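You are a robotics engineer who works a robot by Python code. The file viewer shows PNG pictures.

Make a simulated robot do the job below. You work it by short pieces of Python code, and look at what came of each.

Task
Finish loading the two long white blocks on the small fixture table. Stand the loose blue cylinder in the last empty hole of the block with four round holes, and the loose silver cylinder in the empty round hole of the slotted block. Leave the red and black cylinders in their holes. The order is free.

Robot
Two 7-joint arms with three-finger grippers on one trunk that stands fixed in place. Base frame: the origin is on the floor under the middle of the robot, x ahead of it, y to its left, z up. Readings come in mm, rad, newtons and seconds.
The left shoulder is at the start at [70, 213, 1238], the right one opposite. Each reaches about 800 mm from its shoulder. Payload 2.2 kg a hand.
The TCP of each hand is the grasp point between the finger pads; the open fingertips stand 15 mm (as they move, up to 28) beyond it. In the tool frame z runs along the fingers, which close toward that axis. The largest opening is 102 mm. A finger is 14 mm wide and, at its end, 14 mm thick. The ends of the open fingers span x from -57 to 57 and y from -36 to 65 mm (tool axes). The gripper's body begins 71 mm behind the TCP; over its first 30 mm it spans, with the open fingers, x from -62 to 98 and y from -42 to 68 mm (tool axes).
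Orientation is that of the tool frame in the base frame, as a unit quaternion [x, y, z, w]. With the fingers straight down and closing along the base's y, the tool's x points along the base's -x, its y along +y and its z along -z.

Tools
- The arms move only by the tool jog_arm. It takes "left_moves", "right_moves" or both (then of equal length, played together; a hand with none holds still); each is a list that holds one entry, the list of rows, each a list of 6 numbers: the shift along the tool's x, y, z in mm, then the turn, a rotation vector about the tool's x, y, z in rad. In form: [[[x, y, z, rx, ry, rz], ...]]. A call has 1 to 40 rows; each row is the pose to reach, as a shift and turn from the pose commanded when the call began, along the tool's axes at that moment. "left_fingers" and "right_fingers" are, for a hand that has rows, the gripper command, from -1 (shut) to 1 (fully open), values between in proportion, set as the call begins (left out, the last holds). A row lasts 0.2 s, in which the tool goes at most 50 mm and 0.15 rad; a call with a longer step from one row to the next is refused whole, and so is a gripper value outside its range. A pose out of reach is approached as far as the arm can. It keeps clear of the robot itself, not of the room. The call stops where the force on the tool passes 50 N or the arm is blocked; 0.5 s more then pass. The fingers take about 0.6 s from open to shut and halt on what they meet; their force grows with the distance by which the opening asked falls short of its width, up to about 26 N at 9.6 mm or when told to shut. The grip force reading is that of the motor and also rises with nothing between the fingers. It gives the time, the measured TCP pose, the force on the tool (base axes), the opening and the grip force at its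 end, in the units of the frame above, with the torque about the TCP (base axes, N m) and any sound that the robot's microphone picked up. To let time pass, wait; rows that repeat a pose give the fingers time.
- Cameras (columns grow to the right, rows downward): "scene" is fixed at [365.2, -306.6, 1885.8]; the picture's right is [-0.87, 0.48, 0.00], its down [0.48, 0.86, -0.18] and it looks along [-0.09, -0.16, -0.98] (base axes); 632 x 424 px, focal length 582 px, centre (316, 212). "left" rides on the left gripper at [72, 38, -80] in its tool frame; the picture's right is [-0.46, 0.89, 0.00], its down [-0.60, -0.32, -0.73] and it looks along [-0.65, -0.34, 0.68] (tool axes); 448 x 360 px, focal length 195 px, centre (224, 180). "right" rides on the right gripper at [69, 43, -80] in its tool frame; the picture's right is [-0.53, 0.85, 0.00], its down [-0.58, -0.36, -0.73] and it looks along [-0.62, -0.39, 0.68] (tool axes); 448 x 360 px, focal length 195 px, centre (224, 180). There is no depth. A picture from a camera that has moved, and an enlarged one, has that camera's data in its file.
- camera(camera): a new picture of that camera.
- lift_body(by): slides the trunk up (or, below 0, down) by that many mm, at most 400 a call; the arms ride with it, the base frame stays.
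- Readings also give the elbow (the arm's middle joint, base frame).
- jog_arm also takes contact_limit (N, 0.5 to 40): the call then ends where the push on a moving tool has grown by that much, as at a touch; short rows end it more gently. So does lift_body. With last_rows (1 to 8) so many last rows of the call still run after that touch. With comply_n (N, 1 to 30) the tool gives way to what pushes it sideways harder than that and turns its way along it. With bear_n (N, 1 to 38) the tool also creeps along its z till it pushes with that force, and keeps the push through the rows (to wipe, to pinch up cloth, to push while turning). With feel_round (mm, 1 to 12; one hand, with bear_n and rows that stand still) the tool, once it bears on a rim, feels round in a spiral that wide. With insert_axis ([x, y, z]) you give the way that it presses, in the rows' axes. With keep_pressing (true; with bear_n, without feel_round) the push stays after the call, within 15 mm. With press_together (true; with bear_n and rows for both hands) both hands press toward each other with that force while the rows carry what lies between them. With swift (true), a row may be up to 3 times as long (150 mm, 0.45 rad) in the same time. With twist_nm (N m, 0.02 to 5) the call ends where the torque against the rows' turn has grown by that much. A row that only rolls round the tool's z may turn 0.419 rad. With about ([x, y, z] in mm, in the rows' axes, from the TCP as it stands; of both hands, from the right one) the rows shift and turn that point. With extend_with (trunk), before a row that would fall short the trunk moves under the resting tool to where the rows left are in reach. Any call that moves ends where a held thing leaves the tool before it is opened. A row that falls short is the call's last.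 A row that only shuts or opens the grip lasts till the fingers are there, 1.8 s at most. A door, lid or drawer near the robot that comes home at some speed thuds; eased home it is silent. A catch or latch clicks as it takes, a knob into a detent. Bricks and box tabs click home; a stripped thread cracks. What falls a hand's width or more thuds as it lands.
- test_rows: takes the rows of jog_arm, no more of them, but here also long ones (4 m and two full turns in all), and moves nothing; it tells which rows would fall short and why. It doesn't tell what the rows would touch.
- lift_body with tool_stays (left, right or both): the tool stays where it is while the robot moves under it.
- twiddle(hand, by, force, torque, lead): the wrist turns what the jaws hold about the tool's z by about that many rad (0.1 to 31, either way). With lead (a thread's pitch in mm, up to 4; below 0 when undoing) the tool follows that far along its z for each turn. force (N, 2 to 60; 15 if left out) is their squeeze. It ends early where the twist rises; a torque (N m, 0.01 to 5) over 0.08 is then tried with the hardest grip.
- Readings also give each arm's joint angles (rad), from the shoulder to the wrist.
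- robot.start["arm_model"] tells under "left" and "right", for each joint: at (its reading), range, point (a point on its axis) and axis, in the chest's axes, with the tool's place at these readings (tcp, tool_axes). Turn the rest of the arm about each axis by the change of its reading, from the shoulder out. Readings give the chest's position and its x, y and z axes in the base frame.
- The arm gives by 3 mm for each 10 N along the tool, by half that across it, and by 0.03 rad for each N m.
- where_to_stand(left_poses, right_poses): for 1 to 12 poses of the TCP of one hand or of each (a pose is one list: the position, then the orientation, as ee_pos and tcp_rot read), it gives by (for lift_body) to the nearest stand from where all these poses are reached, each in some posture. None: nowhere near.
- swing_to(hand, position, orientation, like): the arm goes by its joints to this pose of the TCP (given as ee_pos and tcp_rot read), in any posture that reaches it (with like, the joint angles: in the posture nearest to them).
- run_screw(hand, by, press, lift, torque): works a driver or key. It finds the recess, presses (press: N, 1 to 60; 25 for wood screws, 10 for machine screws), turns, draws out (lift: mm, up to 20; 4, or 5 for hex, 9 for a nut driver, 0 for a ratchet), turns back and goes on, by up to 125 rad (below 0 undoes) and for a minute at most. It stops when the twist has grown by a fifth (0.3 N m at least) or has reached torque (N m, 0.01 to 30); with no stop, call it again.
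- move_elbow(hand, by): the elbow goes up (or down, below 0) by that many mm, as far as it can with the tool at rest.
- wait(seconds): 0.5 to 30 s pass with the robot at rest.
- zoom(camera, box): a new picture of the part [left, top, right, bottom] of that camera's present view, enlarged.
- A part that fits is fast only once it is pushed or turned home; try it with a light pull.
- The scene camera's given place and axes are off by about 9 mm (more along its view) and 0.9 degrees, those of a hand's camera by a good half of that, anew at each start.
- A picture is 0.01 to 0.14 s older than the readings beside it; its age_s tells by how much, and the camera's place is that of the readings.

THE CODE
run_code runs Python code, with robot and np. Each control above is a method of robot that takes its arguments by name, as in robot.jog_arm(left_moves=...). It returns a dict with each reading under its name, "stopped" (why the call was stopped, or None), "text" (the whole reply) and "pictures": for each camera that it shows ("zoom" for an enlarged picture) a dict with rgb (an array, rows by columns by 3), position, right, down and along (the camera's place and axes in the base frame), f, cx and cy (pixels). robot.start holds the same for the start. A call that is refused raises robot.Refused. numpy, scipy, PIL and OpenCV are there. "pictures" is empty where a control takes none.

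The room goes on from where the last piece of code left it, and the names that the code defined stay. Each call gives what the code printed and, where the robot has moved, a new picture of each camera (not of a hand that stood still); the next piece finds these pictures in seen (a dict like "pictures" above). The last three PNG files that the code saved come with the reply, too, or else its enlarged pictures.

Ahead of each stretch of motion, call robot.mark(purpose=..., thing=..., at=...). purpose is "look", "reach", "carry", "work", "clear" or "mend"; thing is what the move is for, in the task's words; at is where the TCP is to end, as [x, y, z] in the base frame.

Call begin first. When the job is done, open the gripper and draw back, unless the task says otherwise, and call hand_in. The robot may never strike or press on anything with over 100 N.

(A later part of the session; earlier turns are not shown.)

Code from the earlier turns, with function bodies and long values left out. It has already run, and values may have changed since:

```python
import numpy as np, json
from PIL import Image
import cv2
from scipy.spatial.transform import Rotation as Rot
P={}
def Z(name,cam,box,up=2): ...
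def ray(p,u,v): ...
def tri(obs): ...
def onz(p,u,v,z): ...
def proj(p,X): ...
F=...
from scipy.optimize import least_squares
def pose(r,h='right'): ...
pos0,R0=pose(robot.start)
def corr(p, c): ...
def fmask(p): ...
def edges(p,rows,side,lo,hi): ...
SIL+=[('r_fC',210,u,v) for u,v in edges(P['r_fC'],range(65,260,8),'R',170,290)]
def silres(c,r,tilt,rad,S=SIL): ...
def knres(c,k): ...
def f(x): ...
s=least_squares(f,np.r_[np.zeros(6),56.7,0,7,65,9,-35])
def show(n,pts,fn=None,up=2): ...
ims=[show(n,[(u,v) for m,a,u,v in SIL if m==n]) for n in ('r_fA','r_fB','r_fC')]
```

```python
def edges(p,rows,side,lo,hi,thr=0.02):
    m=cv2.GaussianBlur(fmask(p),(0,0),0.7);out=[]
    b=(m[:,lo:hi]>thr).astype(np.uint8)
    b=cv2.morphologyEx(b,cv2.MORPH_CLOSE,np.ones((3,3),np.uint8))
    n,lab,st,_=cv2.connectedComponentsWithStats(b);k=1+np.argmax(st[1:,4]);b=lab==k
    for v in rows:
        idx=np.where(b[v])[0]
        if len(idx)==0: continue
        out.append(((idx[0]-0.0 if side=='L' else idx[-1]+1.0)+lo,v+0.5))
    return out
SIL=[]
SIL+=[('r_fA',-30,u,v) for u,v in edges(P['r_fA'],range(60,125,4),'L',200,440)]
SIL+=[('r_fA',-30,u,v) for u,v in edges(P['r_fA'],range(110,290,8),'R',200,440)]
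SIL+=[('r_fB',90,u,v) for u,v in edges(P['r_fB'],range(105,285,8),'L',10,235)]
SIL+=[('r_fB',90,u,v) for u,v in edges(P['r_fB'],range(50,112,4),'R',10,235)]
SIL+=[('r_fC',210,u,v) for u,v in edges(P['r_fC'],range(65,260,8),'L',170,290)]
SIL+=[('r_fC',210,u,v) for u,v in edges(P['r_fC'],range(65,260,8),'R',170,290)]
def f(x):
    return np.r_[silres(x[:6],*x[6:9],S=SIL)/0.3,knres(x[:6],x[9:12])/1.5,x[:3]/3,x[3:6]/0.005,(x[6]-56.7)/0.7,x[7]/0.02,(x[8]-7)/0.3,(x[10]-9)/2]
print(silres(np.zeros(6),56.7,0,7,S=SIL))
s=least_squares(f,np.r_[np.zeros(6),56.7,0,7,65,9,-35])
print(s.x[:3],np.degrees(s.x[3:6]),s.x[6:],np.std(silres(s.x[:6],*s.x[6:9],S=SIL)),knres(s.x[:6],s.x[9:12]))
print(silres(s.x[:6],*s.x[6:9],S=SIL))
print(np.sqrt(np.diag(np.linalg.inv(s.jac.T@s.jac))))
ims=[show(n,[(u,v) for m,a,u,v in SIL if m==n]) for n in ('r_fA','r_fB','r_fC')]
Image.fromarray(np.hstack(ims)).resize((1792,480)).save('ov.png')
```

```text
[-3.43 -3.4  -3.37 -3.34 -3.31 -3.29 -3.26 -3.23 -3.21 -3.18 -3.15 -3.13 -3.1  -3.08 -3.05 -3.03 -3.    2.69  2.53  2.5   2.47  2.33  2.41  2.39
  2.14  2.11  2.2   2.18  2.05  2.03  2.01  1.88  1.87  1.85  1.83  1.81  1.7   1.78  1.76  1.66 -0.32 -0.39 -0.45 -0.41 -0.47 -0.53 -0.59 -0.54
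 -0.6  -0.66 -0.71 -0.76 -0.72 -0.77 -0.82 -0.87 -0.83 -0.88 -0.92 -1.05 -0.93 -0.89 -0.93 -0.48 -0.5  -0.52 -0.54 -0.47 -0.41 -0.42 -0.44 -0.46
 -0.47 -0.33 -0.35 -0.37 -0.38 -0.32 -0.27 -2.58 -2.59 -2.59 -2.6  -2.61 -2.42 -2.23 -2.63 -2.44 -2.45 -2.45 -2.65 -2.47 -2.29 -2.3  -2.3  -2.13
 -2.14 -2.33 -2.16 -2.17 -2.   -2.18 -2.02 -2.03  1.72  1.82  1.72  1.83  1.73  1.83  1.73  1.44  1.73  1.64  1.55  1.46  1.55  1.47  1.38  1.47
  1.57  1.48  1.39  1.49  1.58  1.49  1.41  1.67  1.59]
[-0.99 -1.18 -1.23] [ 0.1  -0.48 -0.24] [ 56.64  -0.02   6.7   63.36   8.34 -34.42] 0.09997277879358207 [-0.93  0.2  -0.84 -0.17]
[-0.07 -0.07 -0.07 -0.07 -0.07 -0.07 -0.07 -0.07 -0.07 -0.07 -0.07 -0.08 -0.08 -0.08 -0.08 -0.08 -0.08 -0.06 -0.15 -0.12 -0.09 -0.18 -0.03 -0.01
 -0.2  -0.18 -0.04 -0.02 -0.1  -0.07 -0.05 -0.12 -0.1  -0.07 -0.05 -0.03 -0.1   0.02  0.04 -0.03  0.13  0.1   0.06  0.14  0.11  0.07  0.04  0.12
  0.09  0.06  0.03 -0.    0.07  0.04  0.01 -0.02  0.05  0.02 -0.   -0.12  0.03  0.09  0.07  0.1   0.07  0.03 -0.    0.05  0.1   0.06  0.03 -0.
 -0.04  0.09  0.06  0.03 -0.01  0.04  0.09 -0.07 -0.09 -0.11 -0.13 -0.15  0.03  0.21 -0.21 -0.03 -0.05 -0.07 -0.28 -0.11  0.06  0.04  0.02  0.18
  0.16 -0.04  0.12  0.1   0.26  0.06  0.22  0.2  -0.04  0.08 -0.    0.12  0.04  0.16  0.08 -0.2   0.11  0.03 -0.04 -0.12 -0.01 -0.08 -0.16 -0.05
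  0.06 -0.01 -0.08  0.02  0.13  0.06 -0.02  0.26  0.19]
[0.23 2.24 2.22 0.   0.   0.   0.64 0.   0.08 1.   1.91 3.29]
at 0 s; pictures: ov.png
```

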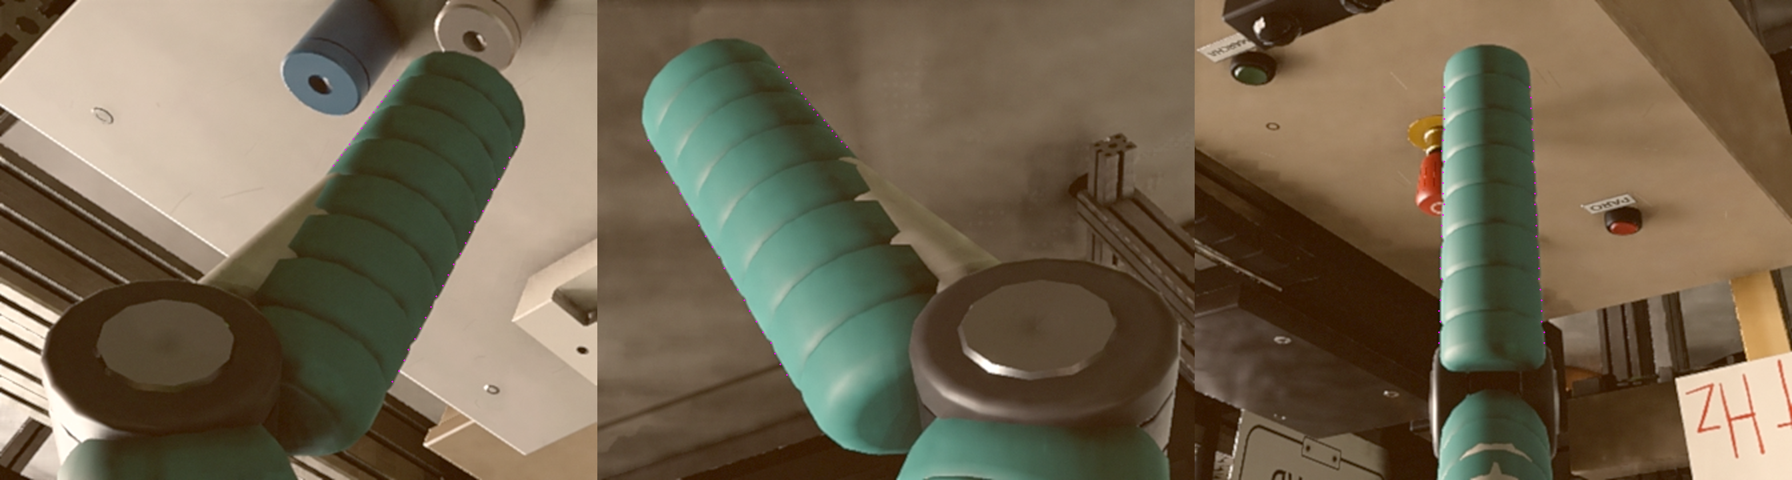

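```python
F['silver'].append(('l_cyl',287/2,378/2))
F['hole4'].append(('l_blk',624/2,236/2))
F['fourc1'].append(('l_blk',606/2,121/2))
F['fourc2'].append(('l_blk',786/2,279/2))
F['fourc1b'].append(('l_blk',654/2,38/2))
F['blue'][0]=('s_cyl2',554/2,192/2);F['silver'][0]=('s_cyl2',623.5/2,625/2)
F['paro']=[]
del F['paro']
LEV=[['pin','slotc1','slotc2'],['hole4','fourc1','fourc2'],['red1','red2','black'],['blue','silver'],['fourc1b','screw']]
CI={'right':0,'scene':6,'left':12}
def BA(verbose=True):
    global cal,X,xs
    names=list(F);x0=np.r_[np.zeros(18),56.7,0,7,65,9,-35,np.concatenate([tri([(P[n],u,w) for n,u,w in F[k]])[0] for k in names])]
    def f(x,det=False):
        X={k:x[24+3*i:27+3*i] for i,k in enumerate(names)}
        C={n:corr(p,x[CI[p['kind']]:CI[p['kind']]+6]) for n,p in P.items()}
        r=[];D={}
        for k in names:
            for n,u,v in F[k]:
                e=(proj(C[n],X[k])-[u,v])/P[n]['f']*np.linalg.norm(X[k]-C[n]['position']);r+=list(e/0.35);D[k,n]=e
        for g in LEV:
            m=np.mean([X[k][2] for k in g]);r+=[(X[k][2]-m)/0.35 for k in g]
        r+=list((X['fourc1']-X['fourc1b'])[:2]/0.5)
        for n,a,u,v in [('s_fA',210,506/2,438/2),('s_fB',90,767/2,548/2)]:
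            Y=pos0+R0@np.array([(x[18]+13*x[19])*np.cos(np.radians(a)),(x[18]+13*x[19])*np.sin(np.radians(a)),13])
            e=(proj(C[n],Y)-[u,v])/3506*700;r+=list(e/0.8);D['tip',n]=e
        if det: return D
        return np.r_[r,silres(x[:6],*x[18:21],S=SIL)/0.4,knres(x[:6],x[21:24])/1.5,x[:3]/3,x[3:6]/0.005,x[6:9]/[5,5,8],x[9:12]/0.009,x[12:15]/3,x[15:18]/0.005,(x[18]-56.7)/0.7,x[19]/0.02,(x[20]-7)/0.3,(x[22]-9)/2]
    s=least_squares(f,x0,x_scale='jac');x=xs=s.x;sd=np.sqrt(np.diag(np.linalg.inv(s.jac.T@s.jac)))
    cal={k:x[i:i+6] for k,i in CI.items()};X={k:x[24+3*i:27+3*i] for i,k in enumerate(names)}
    for k,c in cal.items(): print(k,c[:3],np.degrees(c[3:]),sd[CI[k]:CI[k]+3])
    print(x[18:24],'cost',s.cost)
    for i,k in enumerate(names): print(k,X[k],sd[24+3*i:27+3*i])
    if verbose: print({k:np.round(v,1).tolist() for k,v in f(x,True).items() if np.abs(v).max()>0.4})
def C(n): return corr(P[n],cal[P[n]['kind']])
BA()
zs=X['pin'][2]
pts=np.array([onz(C('s_slot'),u/2,v/2,zs) for u,v in [(401,572),(420,510),(470,468),(508,460),(430,642),(510,678),(570,661),(600,637)]])
def circ(pts):
    A=np.c_[2*pts[:,:2],np.ones(len(pts))];w=np.linalg.lstsq(A,(pts[:,:2]**2).sum(1),rcond=None)[0];r=np.sqrt(w[2]+w[0]**2+w[1]**2)
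    return w[:2],r,np.std(np.linalg.norm(pts[:,:2]-w[:2],axis=1))
print('slot hole',circ(pts))
print('hole4 dia',np.linalg.norm(onz(C('s_four'),530/2,532/2,X['hole4'][2])-onz(C('s_four'),763/2,532/2,X['hole4'][2])))
print('cyl dia',np.linalg.norm(onz(C('s_cyl2'),526/2,625/2,X['silver'][2])-onz(C('s_cyl2'),723/2,625/2,X['silver'][2])))
```

```text
right [-1.17 -1.99 -1.53] [ 0.13 -0.4  -0.15] [0.25 1.77 1.67]
scene [ 5.15  5.52 13.75] [-0.3   0.26 -1.01] [3.09 2.5  4.39]
left [ 0.45  0.89 -1.65] [ 0.2   0.12 -0.58] [2.32 2.3  2.2 ]
[ 57.23  -0.02   6.77  63.97   8.44 -33.59] cost 30.396372025806976
blue [ 266.19 -586.22  985.1 ] [0.82 2.31 4.08]
silver [ 284.77 -528.95  984.47] [0.8  1.81 4.08]
pin [ 417.13 -615.66  976.34] [1.54 2.43 4.21]
slotc1 [ 386.69 -628.5   976.14] [1.35 2.56 4.21]
slotc2 [ 439.42 -628.35  976.19] [1.72 2.53 4.22]
red1 [ 475.8  -571.92  991.68] [1.87 1.99 4.01]
red2 [ 475.7  -522.52  991.75] [1.82 1.59 3.99]
hole4 [ 474.89 -423.57  977.43] [1.73 0.93 3.94]
fourc1 [ 448.4  -400.87  977.4 ] [1.54 0.81 3.91]
fourc2 [ 501.2  -400.72  977.42] [1.92 0.83 3.94]
fourc1b [ 448.72 -400.4   948.97] [1.58 0.84 4.14]
screw [ 430.81 -428.25  948.75] [1.51 1.   4.16]
black [ 474.71 -472.34  991.34] [1.77 1.21 3.98]
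{('blue', 's_cyl2'): [-0.4, -0.3], ('blue', 'r_cyl'): [0.2, -0.5], ('silver', 's_cyl2'): [0.5, 0.3], ('silver', 'r_cyl'): [-0.2, 0.5], ('black', 'r_four'): [0.1, 0.4], ('tip', 's_fA'): [0.6, 0.1]}
slot hole (array([ 412.79, -571.59]), np.float64(14.71082067967511), np.float64(0.08849191306928794))
hole4 dia 29.48346999345568
cyl dia 25.6792984157665
at 0 s; pictures: none, as the robot has not moved
```

```python
Rd=np.diag([-1.,1,-1])
last=robot.start
def rows_path(way,n,cur=None):
    # smooth Bezier path through control points, eased; rows in tool axes
    p0,R=pose(last) if cur is None else cur
    cp=[p0]+[np.array(w,float) for w in way]
    def bez(t):
        q=list(cp)
        while len(q)>1: q=[(1-t)*a+t*b for a,b in zip(q[:-1],q[1:])]
        return q[0]
    T=np.linspace(0,1,300);Q=np.array([bez(t) for t in T]);L=np.r_[0,np.cumsum(np.linalg.norm(np.diff(Q,axis=0),axis=1))]
    rows=[]
    for i in range(1,n+1):
        e=0.5-0.5*np.cos(np.pi*i/n);q=np.array([np.interp(e*L[-1],L,Q[:,j]) for j in range(3)])
        rows.append([float(v) for v in np.r_[R.T@(q-p0),0,0,0]])
    return rows
def rep(r):
    print({k:r[k] for k in ('stopped','time_s','right_ee_pos','right_tcp_rot','right_ft_force','right_moment','right_finger_gap','right_grip_force','right_joint angles','chest position') if k in r})
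def jog(rows,**kw):
    global last
    last=robot.jog_arm(right_moves=[rows],**kw);rep(last);return last
rows=rows_path([[287,-520,1150],[284.8,-529,1045]],10)
t=robot.test_rows(right_moves=[rows]);print(t['text'])
robot.mark(purpose='reach',thing='loose silver cylinder',at=[284.8,-529,1045])
jog(rows,right_fingers=-0.1)
print(last['text'])
```

```text
right hand would fall short: row 7, 8, 9, 10 (row 7: joint 7 at its end (1 is at the shoulder); short by 19.0 mm and 0.0 rad; another posture of the arm reaches the last pose; with extend_with the robot looks for a place from which the rows are in reach)
{'stopped': None, 'time_s': 3.3, 'right_ee_pos': [287.0, -505.4, 1107.3], 'right_tcp_rot': [-0.001, 1.0, 0.0, 0.001], 'right_ft_force': [0.2, 0.0, 0.5], 'right_moment': [0.01, 0.01, 0.01], 'right_finger_gap': 43.1, 'right_grip_force': 0.0, 'right_joint angles': [1.833, 1.82, -1.48, 1.943, -1.504, 1.915, -3.011], 'chest position': [-0.2, 1.0, 1233.7]}
time_s: 3.3
left_ee_pos: [344.2, -64.6, 1269.5]
left_tcp_rot: [-0.001, 1.0, -0.001, 0.0]
left_ft_force: [0.6, -0.3, -0.7]
left_moment: [0.03, 0.03, -0.03]
left_finger_gap: 100.1
left_grip_force: 0.0
left_joint angles: [2.133, 0.058, -1.36, 1.508, -1.009, 1.812, -1.557]
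left_elbow: [325.6, 201.0, 1402.3]
right_ee_pos: [287.0, -505.4, 1107.3]
right_tcp_rot: [-0.001, 1.0, 0.0, 0.001]
right_ft_force: [0.2, 0.0, 0.5]
right_moment: [0.01, 0.01, 0.01]
right_finger_gap: 43.1
right_grip_force: 0.0
right_joint angles: [1.833, 1.82, -1.48, 1.943, -1.504, 1.915, -3.011]
right_elbow: [21.4, -512.2, 1224.0]
right hand out of reach, approached as far as the arm can: row 7 (row 7: joint 7 at its end (1 is at the shoulder); short by 20.0 mm and 0.0 rad)
right joints allow a turn about the tool's z of: [5.934, 0.0]
trunk travel left (down, up): [-775.0, 165.0]
chest position: [-0.2, 1.0, 1233.7]
chest axes: [[1.0, 0.0, 0.0], [0.0, 1.0, 0.0001], [0.0, -0.0001, 1.0]]
at 3 s; pictures: scene, right
```

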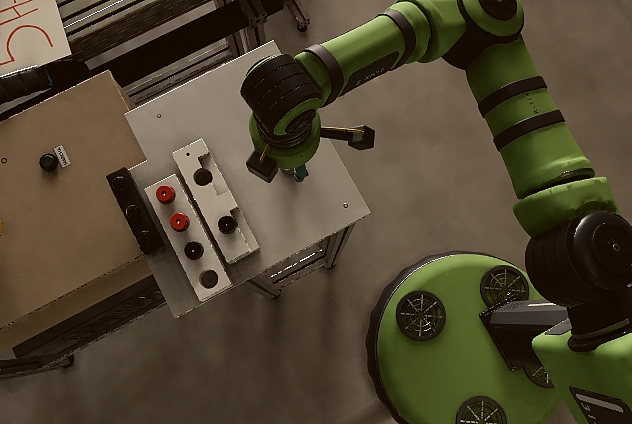

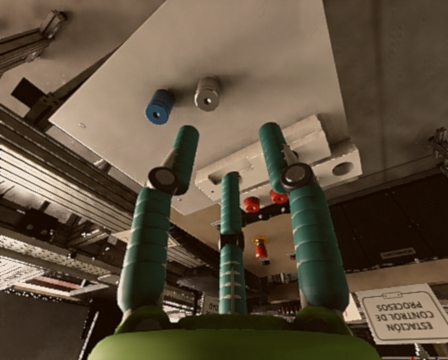

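```python
def ZR(name,box,up=2):
    z=Z(name,'right',box,up);z['kind']='right';z['tcp']=pose(last);return z
ZR('r2_cyl',[140,65,230,135]);ZR('r2_slot',[190,150,300,230]);ZR('r2_four',[290,110,380,190])
p,R=pose(last)
chain=[[284.8,-529,1045],[284.8,-529,1000],[300,-535,1060],[412.8,-571.6,1060],[412.8,-571.6,1005],[412.8,-571.6,1050],[266,-586,1050],[266,-586,1000],[280,-570,1070],[475,-423.6,1070],[475,-423.6,1005],[440,-420,1150]]
for th in (0.3,0.5,0.8):
    rows=[[*map(float,R.T@(np.array(c)-p)),0,0,th] for c in chain]
    print(th,robot.test_rows(right_moves=[rows])['text'])
```

```text
r2_cyl 969.2 418.1 578.2 (360, 448, 3)
r2_slot 793.0 138.5 139.3 (360, 448, 3)
r2_four 876.2 -275.5 315.0 (360, 448, 3)
0.3 right hand would fall short: row 7, 8 (row 7: joint 7 at its end (1 is at the shoulder); short by 10.0 mm and 0.0 rad; another posture of the arm reaches the last pose; with extend_with the robot looks for a place from which the rows are in reach)
0.5 every row is in reach
0.8 every row is in reach
at 3 s; pictures: scene, r2_cyl.png, r2_slot.png, r2_four.png
```

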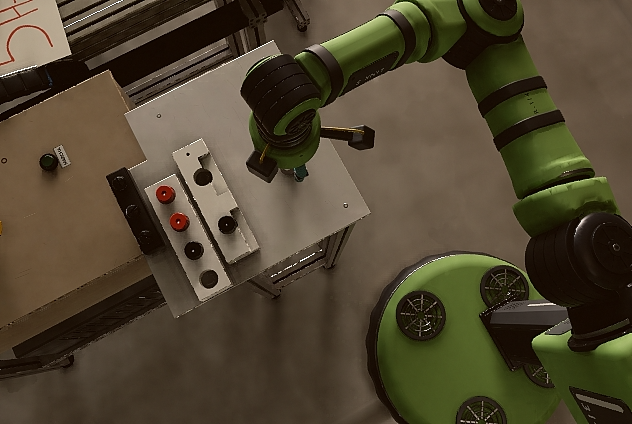

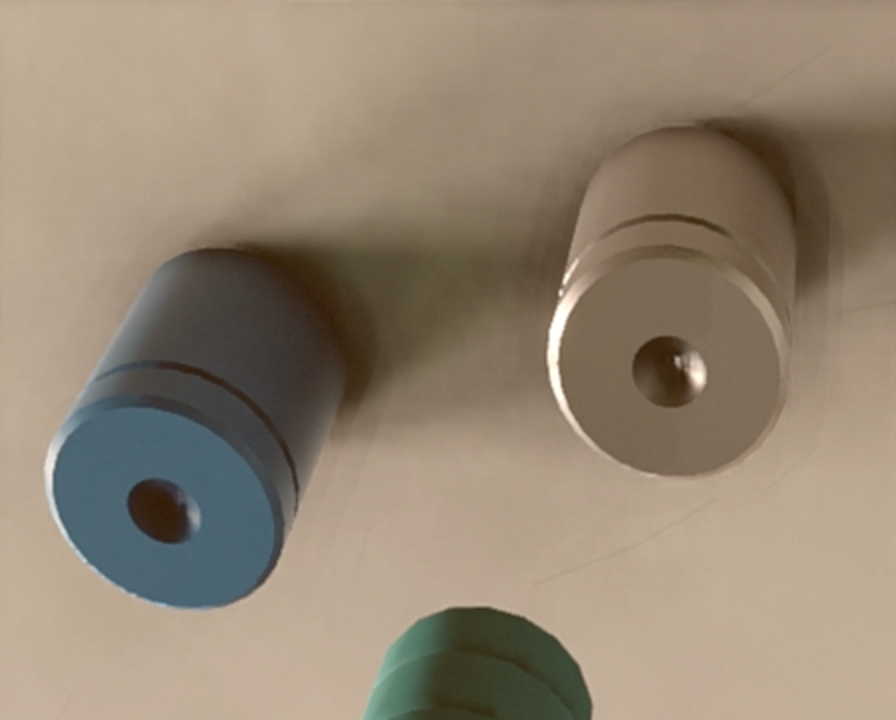

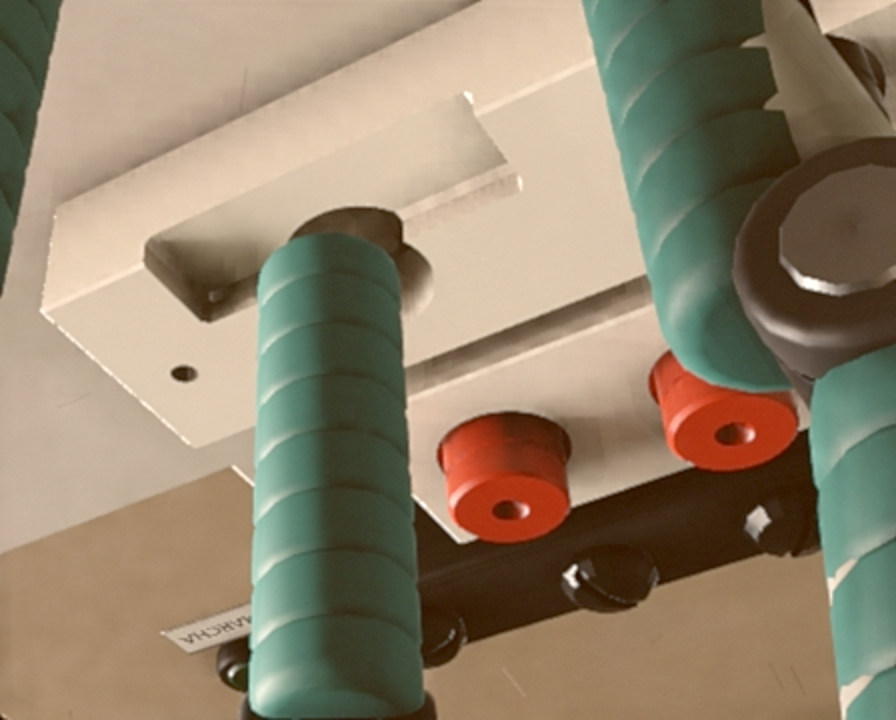

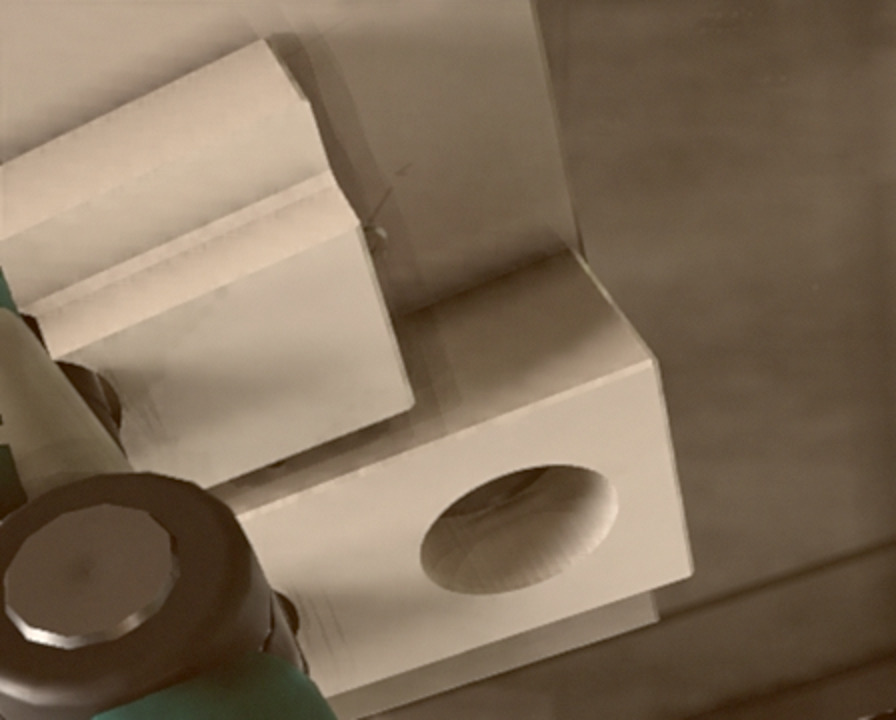

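```python
def add(k,n,u,v): F[k].append((n,u/2,v/2))
add('blue','r2_cyl',164,511);add('silver','r2_cyl',669.5,371.5)
add('pin','r2_slot',183,373);add('slotc1','r2_slot',43,312);add('slotc2','r2_slot',193,446)
add('red1','r2_slot',511,510);add('red2','r2_slot',736,433)
add('hole4','r2_four',519,529);add('fourc1','r2_four',654,359);add('fourc2','r2_four',692,574);add('fourc1b','r2_four',573,249)
BA()
ZR('r2_f',[160,110,300,222])
```

```text
right [-0.94 -1.79 -1.66] [-0.01 -0.5  -0.2 ] [0.19 1.57 1.61]
scene [ 6.06  8.34 15.62] [-0.06  0.19 -1.09] [2.65 2.19 2.43]
left [-1.42  1.19 -0.83] [ 0.11  0.08 -0.57] [1.67 2.21 2.07]
[ 57.05  -0.02   6.75  63.94   8.14 -33.82] cost 39.666829750634314
blue [ 266.52 -586.52  986.76] [0.64 0.65 2.32]
silver [ 284.71 -529.43  985.95] [0.63 0.51 2.29]
pin [ 416.7  -615.46  978.95] [0.85 0.56 2.29]
slotc1 [ 386.48 -628.21  978.82] [0.82 0.58 2.29]
slotc2 [ 438.85 -628.15  978.7 ] [0.9  0.57 2.29]
red1 [ 474.99 -571.48  994.51] [0.82 0.48 2.26]
red2 [ 474.76 -522.16  994.54] [0.79 0.45 2.25]
hole4 [ 473.78 -423.73  979.9 ] [0.7  0.47 2.24]
fourc1 [ 447.42 -401.25  979.69] [0.67 0.47 2.22]
fourc2 [ 499.96 -401.06  979.88] [0.73 0.5  2.24]
fourc1b [ 447.83 -400.96  951.25] [0.71 0.48 2.25]
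screw [ 430.09 -428.7   951.14] [0.75 0.51 2.29]
black [ 473.67 -472.31  994.05] [0.75 0.49 2.27]
{('blue', 's_cyl2'): [-0.6, -0.2], ('silver', 's_cyl2'): [0.5, 0.3], ('silver', 'r_cyl'): [-0.6, 0.3], ('slotc1', 'r_slot'): [-0.1, 0.4], ('slotc1', 'r2_slot'): [-0.0, -0.4], ('fourc1', 'r_four'): [0.3, -0.5], ('black', 'r_four'): [0.2, 0.5], ('tip', 's_fA'): [0.5, 0.2]}
r2_f 623.1 204.8 224.8 (360, 448, 3)
at 3 s; pictures: r2_f.png
```

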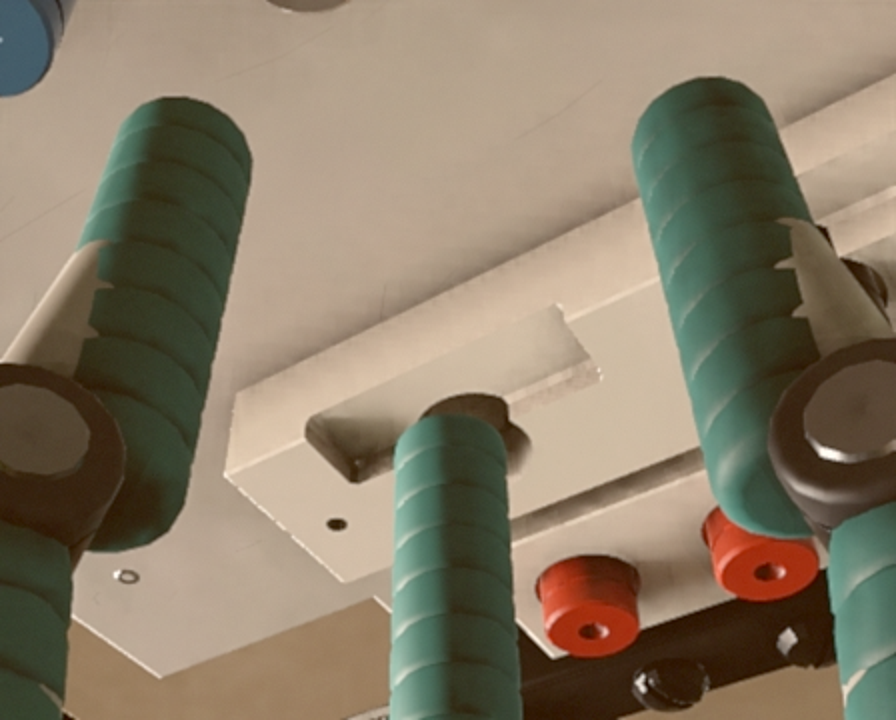

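```python
def tray(n,u,v):
    o,d=ray(C(n),u,v);t,R=P[n]['tcp'];return R.T@(o-t),R.T@d
def tipz(n,u,v,a,r,rad=6.75):
    # z at which the silhouette ray enters the finger's cylinder
    o,d=tray(n,u,v);c=r*np.array([np.cos(np.radians(a)),np.sin(np.radians(a))])
    q=o[:2]-c;A=d[:2]@d[:2];B=2*q@d[:2];D=B*B-4*A*(q@q-rad**2)
    s=(-B-np.sqrt(max(D,0)))/(2*A);return o+s*d,D>0
print('open',tipz('r_fC',437/2,67/2,210,56.8),tipz('r_fB',130/2,80/2,90,56.8),tipz('r_fA',740/2,98/2,-30,56.8))
S2=[('r2_f',-30,u,v) for u,v in edges(P['r2_f'],range(70,115,4),'L',20,150)]+[('r2_f',-30,u,v) for u,v in edges(P['r2_f'],range(90,240,8),'R',20,150)]
S2+=[('r2_f',90,u,v) for u,v in edges(P['r2_f'],range(85,230,8),'L',300,420)]+[('r2_f',90,u,v) for u,v in edges(P['r2_f'],range(60,105,4),'R',300,420)]
S2+=[('r2_f',210,u,v) for u,v in edges(P['r2_f'],range(230,350,8),'L',180,280)]+[('r2_f',210,u,v) for u,v in edges(P['r2_f'],range(230,350,8),'R',180,280)]
s=least_squares(lambda y:silres(cal['right'],*y,S=S2),[28.5,0,6.75]);print(s.x,s.fun)
r=s.x[0]+25*s.x[1]
print('43',tipz('r2_f',450/2,413/2,210,r),tipz('r2_f',700/2,77/2,90,r),tipz('r2_f',190/2,98/2,-30,r))
```

```text
open (array([-43.39, -24.95,  13.96]), np.True_) (array([ 6.7 , 56.01, 13.29]), np.True_) (array([ 50.71, -21.82,  13.94]), np.True_)
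[27.4  -0.08  5.08] [-0.51 -0.8  -1.78 -2.59 -1.64 -1.57 -1.84 -2.45 -3.05 -2.3  -1.56 -2.15 -1.79 -1.51 -1.41 -1.32 -1.06 -0.97 -0.89 -0.64 -0.57 -0.49 -0.26 -0.2
  0.03  0.09  0.15  0.36  0.41  0.47  0.52 -1.91 -1.77 -1.63 -1.49 -1.36 -1.23 -1.11 -0.99 -0.87 -0.6  -0.5  -0.54 -0.29 -0.19 -0.09  0.    0.09
  0.18  0.27  0.94  0.63  0.17  0.03  0.22  0.25  0.27 -0.34 -0.15 -0.12 -0.25  0.09  1.49  1.22  1.19  1.16  1.13  1.1   1.07  1.26  1.23  1.2
  1.18  1.15  1.33  1.3   1.27  1.78  1.45  1.59  1.72  1.62  1.75  1.44  1.56  1.47  1.6   1.72  1.84  1.96  1.87  1.99]
43 (array([-16.31,  -8.91,  20.71]), np.True_) (array([ 3.28, 31.21, 28.71]), np.True_) (array([ 28.47, -11.02,  26.94]), np.True_)
at 3 s; pictures: none, as the robot has not moved
```

```python
def fcirc(n,a,r,z,rad=6.75):
    t,R=P[n]['tcp'];c=C(n);e=np.array([np.cos(np.radians(a)),np.sin(np.radians(a)),0])
    return [proj(c,t+R@(r*e+np.array([rad*np.cos(q),rad*np.sin(q),z]))) for q in np.linspace(0,2*np.pi,40)]
pts=[(u,v) for m,a,u,v in S2]
for a in (-30,90,210):
    for z in (25,0): pts+=fcirc('r2_f',a,28.5,z)
show('r2_f',pts,'ov.png',up=3);
```

```text
at 3 s; pictures: ov.png
```

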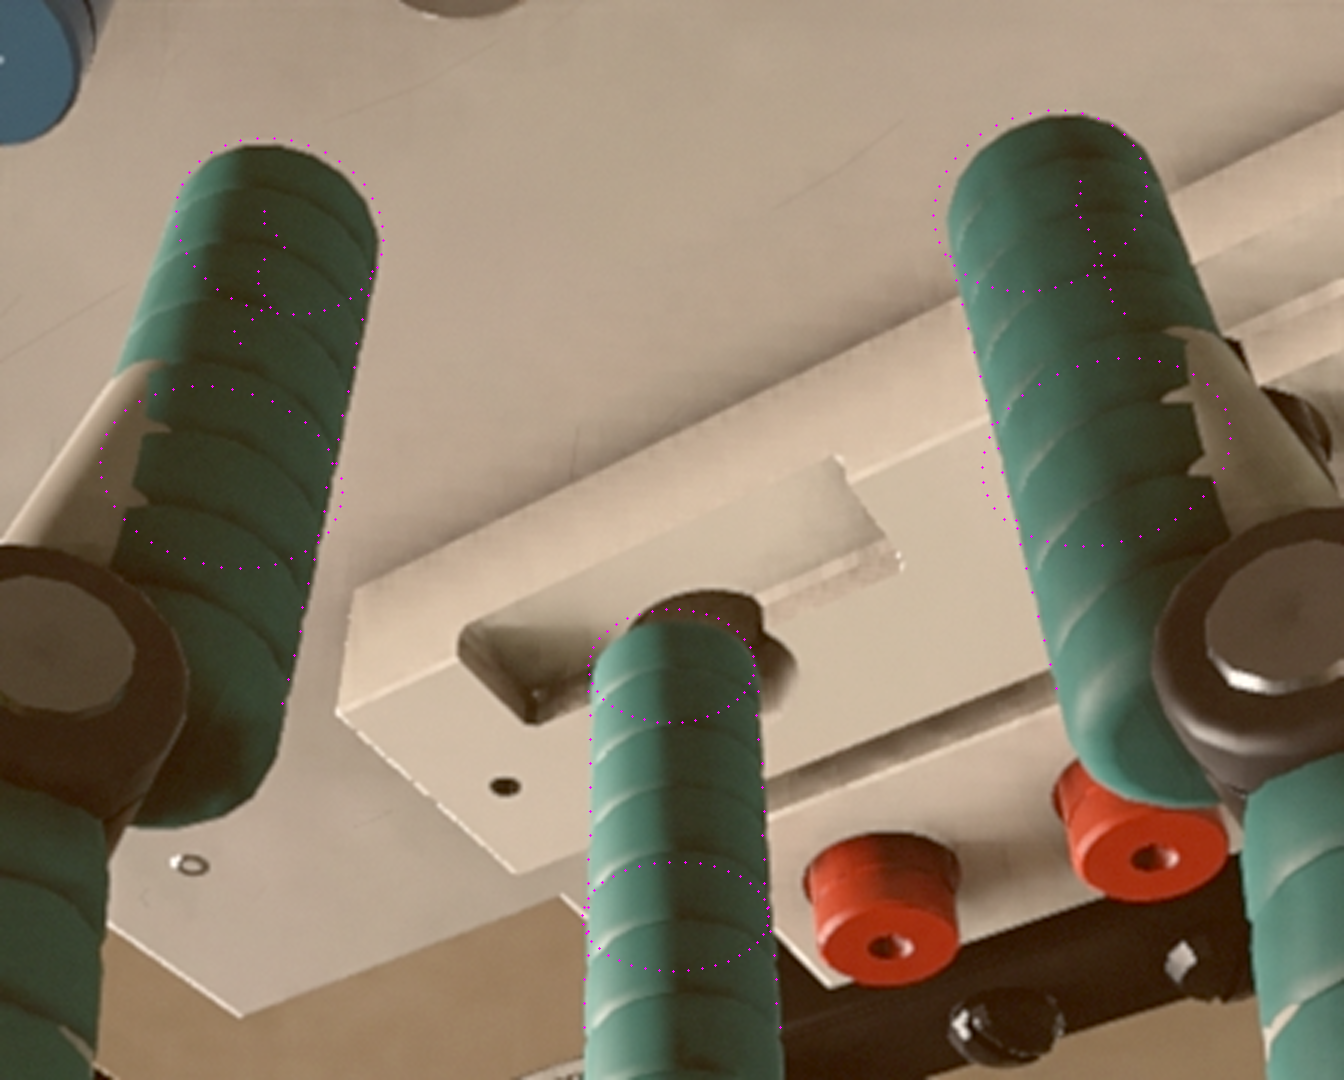

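```python
def knuckle(n,A,B,off=None):
    off=xs[22] if off is None else off
    def g(k):
        out=[]
        for a,s,(u,v) in [(-30,1,A),(90,-1,B)]:
            e=np.array([np.cos(np.radians(a)),np.sin(np.radians(a)),0]);tn=np.array([-e[1],e[0],0])
            t,R=P[n]['tcp'];out+=list(proj(C(n),t+R@(k[0]*e+s*off*tn+np.array([0,0,k[1]])))-[u,v])
        return np.array(out)
    s=least_squares(g,[35,-25]);return s.x,s.fun
print(knuckle('r2_f',(32/2,431/2),(868/2,410/2)), xs[21:24])
def Ryaw(th): return Rd@Rot.from_rotvec([0,0,th]).as_matrix()
def rows_to(way,n,Rt=None,cur=None,turn_end=1.0):
    rows=rows_path(way,n,cur);p0,R=pose(last) if cur is None else cur
    if Rt is not None:
        rv=Rot.from_matrix(R.T@Rt).as_rotvec()
        for i,r in enumerate(rows):
            u=min(1,(i+1)/n/turn_end);r[3:]=[float(v) for v in rv*(0.5-0.5*np.cos(np.pi*u))]
    return rows
TH=0.55
rows=rows_to([[285,-527,1085],[284.7,-529.4,1030]],7,Ryaw(TH),turn_end=0.87)
print(np.array(rows));print(robot.test_rows(right_moves=[rows])['text'])
```

```text
(array([ 35.98, -23.22]), array([-3.35, -0.1 , -3.24,  0.18])) [ 63.94   8.14 -33.82]
[[  0.26  -2.73   3.04   0.     0.     0.04]
 [  0.9   -9.2   12.47   0.     0.     0.13]
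 [  1.57 -15.86  27.6    0.     0.     0.27]
 [  2.06 -20.48  45.38   0.     0.     0.41]
 [  2.34 -22.87  61.78   0.     0.     0.51]
 [  2.47 -23.79  73.21   0.     0.     0.55]
 [  2.5  -24.    77.3    0.     0.     0.55]]
every row is in reach
at 3 s; pictures: scene
```

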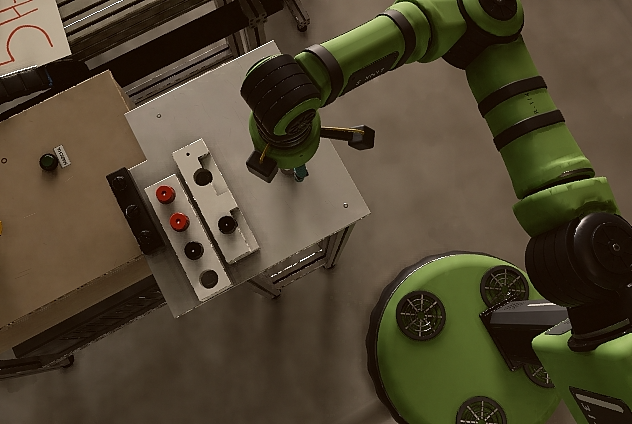

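```python
def go(rows,**kw):
    t=robot.test_rows(right_moves=[rows])['text']
    if 'every row is in reach' not in t: print('NOT RUN',t);return None
    return jog(rows,**kw)
robot.mark(purpose='reach',thing='loose silver cylinder',at=[284.7,-529.4,1002])
go(rows_to([[285,-527,1085],[284.7,-529.4,1038]],7,Ryaw(TH),turn_end=0.87))
ZR('r3_cyl',[150,70,280,175]);ZR('r3_blk',[40,130,240,290]);
```

```text
{'stopped': None, 'time_s': 5.2, 'right_ee_pos': [284.7, -530.9, 1039.0], 'right_tcp_rot': [0.274, 0.962, 0.001, -0.002], 'right_ft_force': [0.0, 0.2, 0.2], 'right_moment': [-0.01, 0.02, -0.01], 'right_finger_gap': 43.1, 'right_grip_force': 0.0, 'right_joint angles': [1.749, 1.876, -1.635, 1.897, -1.585, 1.691, -2.564], 'chest position': [0.4, 0.1, 1233.3]}
r3_cyl 667.6 254.9 377.1 (360, 448, 3)
r3_blk 436.1 412.2 112.8 (360, 448, 3)
at 5 s; pictures: scene, right, r3_cyl.png, r3_blk.png
```

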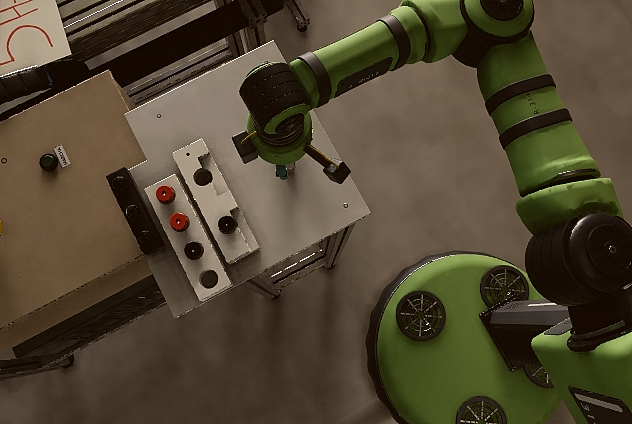

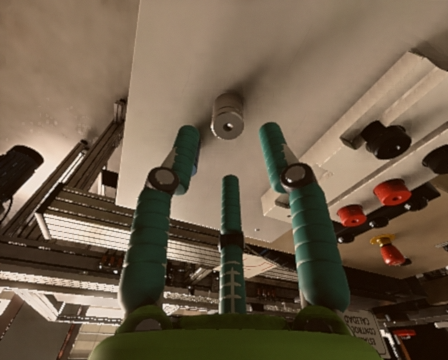

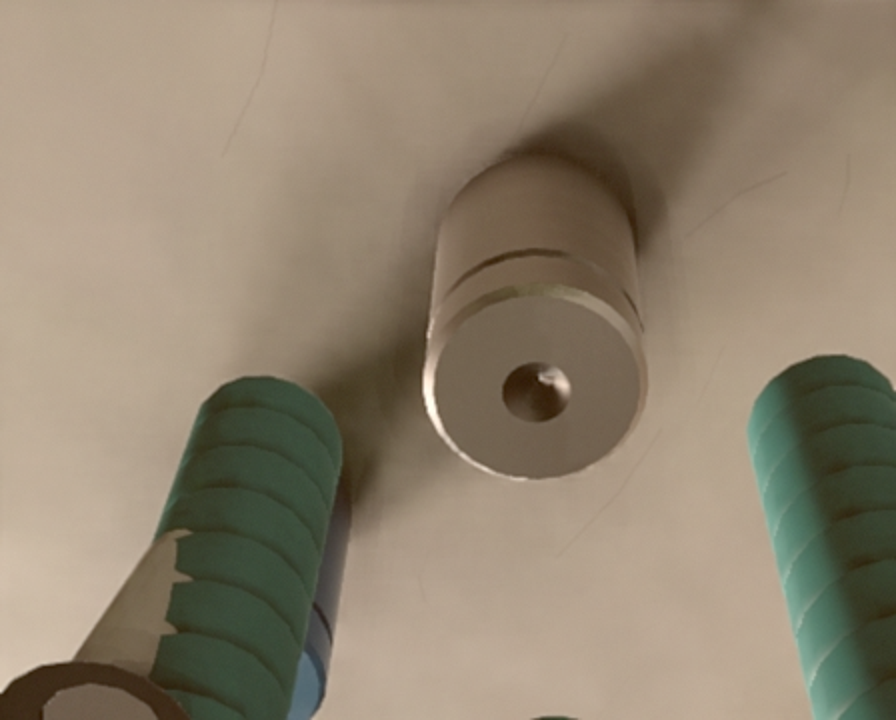

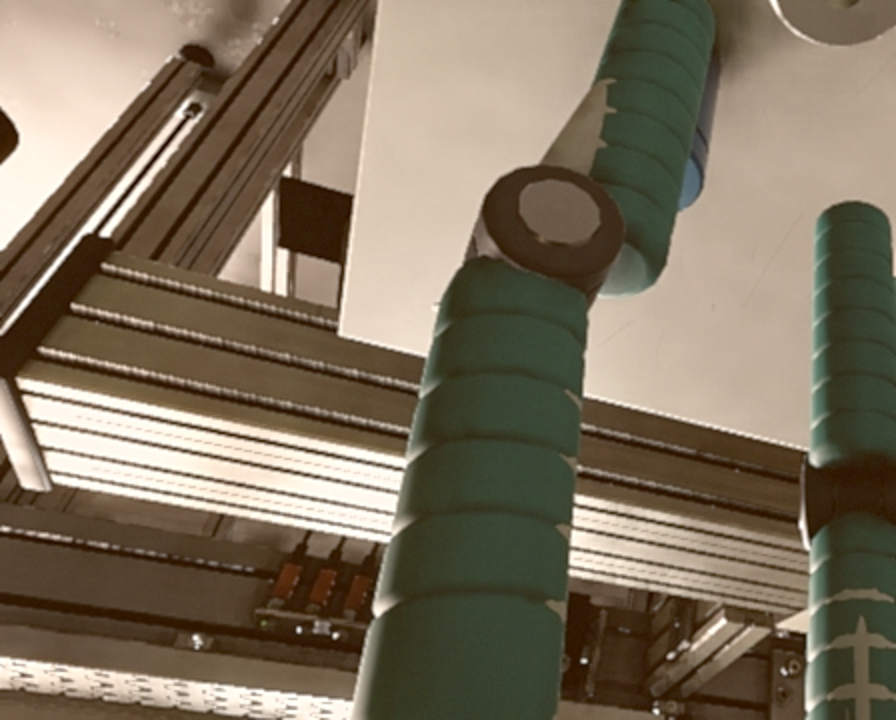

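```python
print(proj(C('r3_cyl'),X['silver'])*2, onz(C('r3_cyl'),537/2,392/2,X['silver'][2]))
ZR('r3_red',[320,160,420,240])
print([proj(C('r3_red'),X[k])*2 for k in ('red1','red2')])
add('silver','r3_cyl',537,392)
BA()
```

```text
[543.71 393.12] [ 283.98 -529.64  985.95]
r3_red 872.3 -430.1 90.4 (360, 448, 3)
[array([326.82, 554.81]), array([709.85, 349.14])]
right [-0.88 -1.78 -2.1 ] [ 0.03 -0.53 -0.22] [0.18 1.57 1.57]
scene [ 4.55  8.91 15.4 ] [-0.02  0.32 -1.08] [2.43 2.14 2.43]
left [-1.28  1.11 -1.27] [ 0.14  0.05 -0.57] [1.67 2.21 2.04]
[ 57.31  -0.02   6.78  64.26   8.04 -33.81] cost 40.79113929026543
blue [ 265.98 -586.28  987.12] [0.49 0.62 2.28]
silver [ 284.1  -529.24  986.26] [0.45 0.49 2.25]
pin [ 416.04 -615.18  979.27] [0.69 0.52 2.26]
slotc1 [ 385.84 -627.92  979.15] [0.66 0.55 2.26]
slotc2 [ 438.17 -627.85  979.01] [0.74 0.54 2.26]
red1 [ 474.38 -571.27  994.7 ] [0.68 0.46 2.24]
red2 [ 474.17 -521.99  994.71] [0.65 0.43 2.24]
hole4 [ 473.22 -423.6   980.05] [0.57 0.46 2.23]
fourc1 [ 446.88 -401.12  979.85] [0.54 0.46 2.21]
fourc2 [ 499.41 -400.95  980.01] [0.6  0.49 2.24]
fourc1b [ 447.26 -400.84  951.42] [0.57 0.47 2.24]
screw [ 429.5  -428.55  951.31] [0.61 0.5  2.28]
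black [ 473.11 -472.15  994.21] [0.62 0.48 2.26]
{('blue', 's_cyl2'): [-0.6, -0.2], ('blue', 'r2_cyl'): [-0.2, -0.4], ('silver', 's_cyl2'): [0.5, 0.2], ('silver', 'r_cyl'): [-0.6, 0.3], ('slotc1', 'r_slot'): [-0.1, 0.4], ('slotc1', 'r2_slot'): [-0.0, -0.4], ('fourc1', 'r_four'): [0.3, -0.5], ('fourc1b', 's_four'): [-0.4, 0.0], ('black', 'r_four'): [0.2, 0.6]}
at 5 s; pictures: r3_red.png
```

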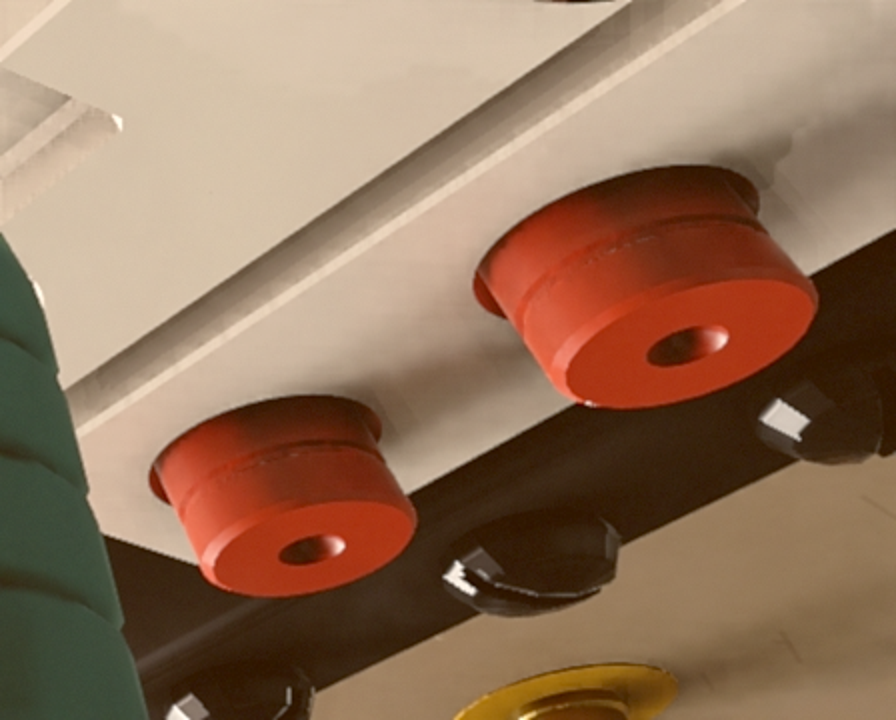

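```python
add('red1','r3_red',312,549);add('red2','r3_red',687,345)
BA()
for n in ('r_cyl','r2_cyl','r3_cyl','r3_red'):
    t,R=P[n]['tcp'];print(n,R.T@(P[n]['position']-t),R.T@P[n]['along']*100,R.T@P[n]['right']*100,P[n]['position'])
print(robot.zoom(camera='right',box=[0,0,448,360])['text'])
```

```text
right [-1.1  -1.99 -3.51] [ 0.11 -0.46 -0.23] [0.16 1.56 1.54]
scene [ 0.85  9.23 12.94] [-0.01  0.63 -1.16] [2.31 2.13 2.36]
left [-0.64  0.82 -2.32] [ 0.18  0.05 -0.57] [1.66 2.21 2.02]
[ 58.18  -0.02   6.88  65.1    8.45 -34.1 ] cost 52.44228495230244
blue [ 265.02 -585.93  987.03] [0.4  0.6  2.25]
silver [ 283.26 -528.66  986.2 ] [0.37 0.46 2.22]
pin [ 415.36 -614.56  979.18] [0.61 0.5  2.23]
slotc1 [ 385.12 -627.38  979.05] [0.57 0.53 2.23]
slotc2 [ 437.51 -627.2   978.92] [0.65 0.51 2.23]
red1 [ 473.96 -570.87  994.05] [0.6  0.44 2.21]
red2 [ 473.78 -521.66  994.  ] [0.58 0.4  2.21]
hole4 [ 472.45 -422.57  980.25] [0.52 0.39 2.22]
fourc1 [ 446.06 -400.07  980.08] [0.48 0.38 2.21]
fourc2 [ 498.63 -399.86  980.24] [0.55 0.41 2.23]
fourc1b [ 446.4  -399.75  951.62] [0.51 0.39 2.24]
screw [ 428.58 -427.58  951.44] [0.55 0.44 2.27]
black [ 472.68 -471.49  993.63] [0.57 0.45 2.23]
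{('blue', 's_cyl2'): [-0.6, -0.1], ('blue', 'r2_cyl'): [-0.2, -0.5], ('silver', 's_cyl2'): [0.5, 0.4], ('silver', 'r_cyl'): [-0.5, 0.4], ('slotc1', 'r_slot'): [-0.1, 0.5], ('slotc1', 'r2_slot'): [-0.0, -0.5], ('red1', 'r2_slot'): [-0.4, -0.7], ('red2', 'r2_slot'): [-0.8, -0.4], ('red2', 'r3_red'): [0.6, 0.0], ('fourc1', 'r_four'): [0.4, -0.4], ('fourc2', 's_four'): [0.5, -0.2], ('black', 'r_four'): [0.2, 0.4], ('tip', 's_fA'): [-0.7, -0.1], ('tip', 's_fB'): [-0.2, 0.8]}
r_cyl [ 68.96  42.24 -78.94] [-61.59 -39.19  68.35] [-53.62  84.4    0.09] [ 230.6 -328.9 1276.3]
r2_cyl [ 68.46  41.94 -79.94] [-61.69 -39.07  68.33] [-53.46  84.51   0.07] [ 218.3 -463.6 1187.1]
r3_cyl [ 68.5   42.06 -78.27] [-62.02 -38.88  68.13] [-53.27  84.63  -0.18] [ 248.9 -459.3 1117.6]
r3_red [ 68.5   42.06 -78.27] [-62.02 -38.88  68.13] [-53.27  84.63  -0.18] [ 248.9 -459.3 1117.6]
1.00 times; it has an f, cx and cy of its own
at 5 s; pictures: 038_zoom.png
```

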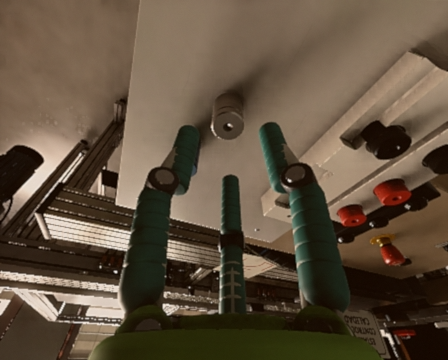

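```python
r=robot.camera(camera='right');print(r.keys());print(r['text'])
p=r['pictures']['right'];print({k:v for k,v in p.items() if k!='rgb'})
print({k:v for k,v in last['pictures'].get('right',{}).items() if k!='rgb'})
print({k:v for k,v in seen['right'].items() if k!='rgb'})
for n in ('r_cyl','r2_cyl','r3_cyl'):
    t,R=P[n]['tcp'];print(np.round(P[n]['along']*1000,1),np.round(P[n]['right']*1000,1))
# forward kinematics from the joint readings
am=robot.start['arm_model']['right']
def FK(r):
    q=np.array(r['right_joint angles'])-am['at'];Rm=np.eye(3);tm=np.zeros(3)
    for a,pt,ax in zip(q,am['point'],am['axis']):
        Rj=Rot.from_rotvec(a*np.array(ax)/np.linalg.norm(ax)).as_matrix();tj=np.array(pt)-Rj@pt
        tm=Rm@tj+tm;Rm=Rm@Rj
    return np.array(r['chest position'])+np.array(r['chest axes']).T@(Rm@am['tcp']+tm)
print(FK(last),last['right_ee_pos'])
```

```text
dict_keys(['stopped', 'text', 'taken', 'pictures'])
taken
{'position': array([ 248.9, -459.3, 1117.6]), 'right': array([0.9 , 0.44, 0.  ]), 'down': array([ 0.3 , -0.62,  0.73]), 'along': array([ 0.32, -0.66, -0.68]), 'f': 194.7, 'cx': 224.0, 'cy': 180.0, 'age_s': 0.093}
{}
{'position': array([ 248.9, -459.3, 1117.6]), 'right': array([0.9 , 0.44, 0.  ]), 'down': array([ 0.3 , -0.62,  0.73]), 'along': array([ 0.32, -0.66, -0.68]), 'f': 194.7, 'cx': 224.0, 'cy': 180.0, 'age_s': 0.093}
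[ 618.  -390.7 -682.3] [534.5 845.1   0.2]
[ 619.  -389.5 -682.1] [532.9 846.2   0.4]
[ 320.  -655.2 -684.3] [898.7 438.6   0.2]
[ 284.97 -531.72 1038.89] [284.7, -530.9, 1039.0]
at 5 s; pictures: none, as the robot has not moved
```

```python
# camera fixed in the tool frame, from the finger fit
def f(x):
    return np.r_[silres(x[:6],*x[6:9],S=SIL)/0.3,knres(x[:6],x[9:12])/1.5,(x[:3]-cal['right'][:3])/1.5,(x[3:6]-cal['right'][3:])/0.002,(x[6]-57.0)/0.5,x[7]/0.02,(x[8]-7)/0.3,(x[10]-9)/2]
s=least_squares(f,np.r_[cal['right'],56.7,0,7,65,9,-35]);print(s.x)
c=corr(P['r_fA'],s.x[:6])
CT=dict(position=R0.T@(c['position']-pos0),right=R0.T@c['right'],down=R0.T@c['down'],along=R0.T@c['along']);print(CT)
def TC(n): return dict(CT,f=P[n]['f'],cx=P[n]['cx'],cy=P[n]['cy'])
p,R=pose(last)
q=onz(TC('r3_cyl'),537/2,392/2,p[2]-986.3);print('silver in tool',q,p+R@q)
print('dia',np.linalg.norm(onz(TC('r3_cyl'),423/2,383/2,q[2]+1)-onz(TC('r3_cyl'),648/2,375/2,q[2]+1)))
tgt=p+R@q;tgt[2]=1002
rows=rows_to([[tgt[0],tgt[1],1025],tgt],5);print(np.array(rows))
go(rows)
ZR('r4_cyl',[160,100,300,212])
```

```text
[ -0.96  -1.02  -2.55   0.    -0.01  -0.    57.23  -0.02   6.77  64.07   8.28 -34.85]
{'position': array([ 71.63,  42.8 , -79.93]), 'right': array([-0.54,  0.84,  0.01]), 'down': array([-0.58, -0.36, -0.73]), 'along': array([-0.61, -0.4 ,  0.68])}
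silver in tool [ 2.01  0.27 52.7 ] [ 282.96 -529.45  986.31]
dia 25.31634196166656
[[ 0.49  0.07  3.51  0.    0.    0.  ]
 [ 1.39  0.19 12.74  0.    0.    0.  ]
 [ 1.94  0.27 24.19  0.    0.    0.  ]
 [ 2.08  0.28 33.47  0.    0.    0.  ]
 [ 2.08  0.28 37.01  0.    0.    0.  ]]
{'stopped': None, 'time_s': 6.7, 'right_ee_pos': [282.7, -530.4, 1002.3], 'right_tcp_rot': [0.273, 0.962, 0.002, -0.003], 'right_ft_force': [-0.6, 0.1, 0.2], 'right_moment': [0.0, -0.01, -0.02], 'right_finger_gap': 43.1, 'right_grip_force': 0.1, 'right_joint angles': [1.695, 1.885, -1.719, 1.908, -1.614, 1.559, -2.562], 'chest position': [0.3, 0.1, 1233.3]}
r4_cyl 623.1 204.8 256.8 (360, 448, 3)
at 7 s; pictures: scene, right, r4_cyl.png
```

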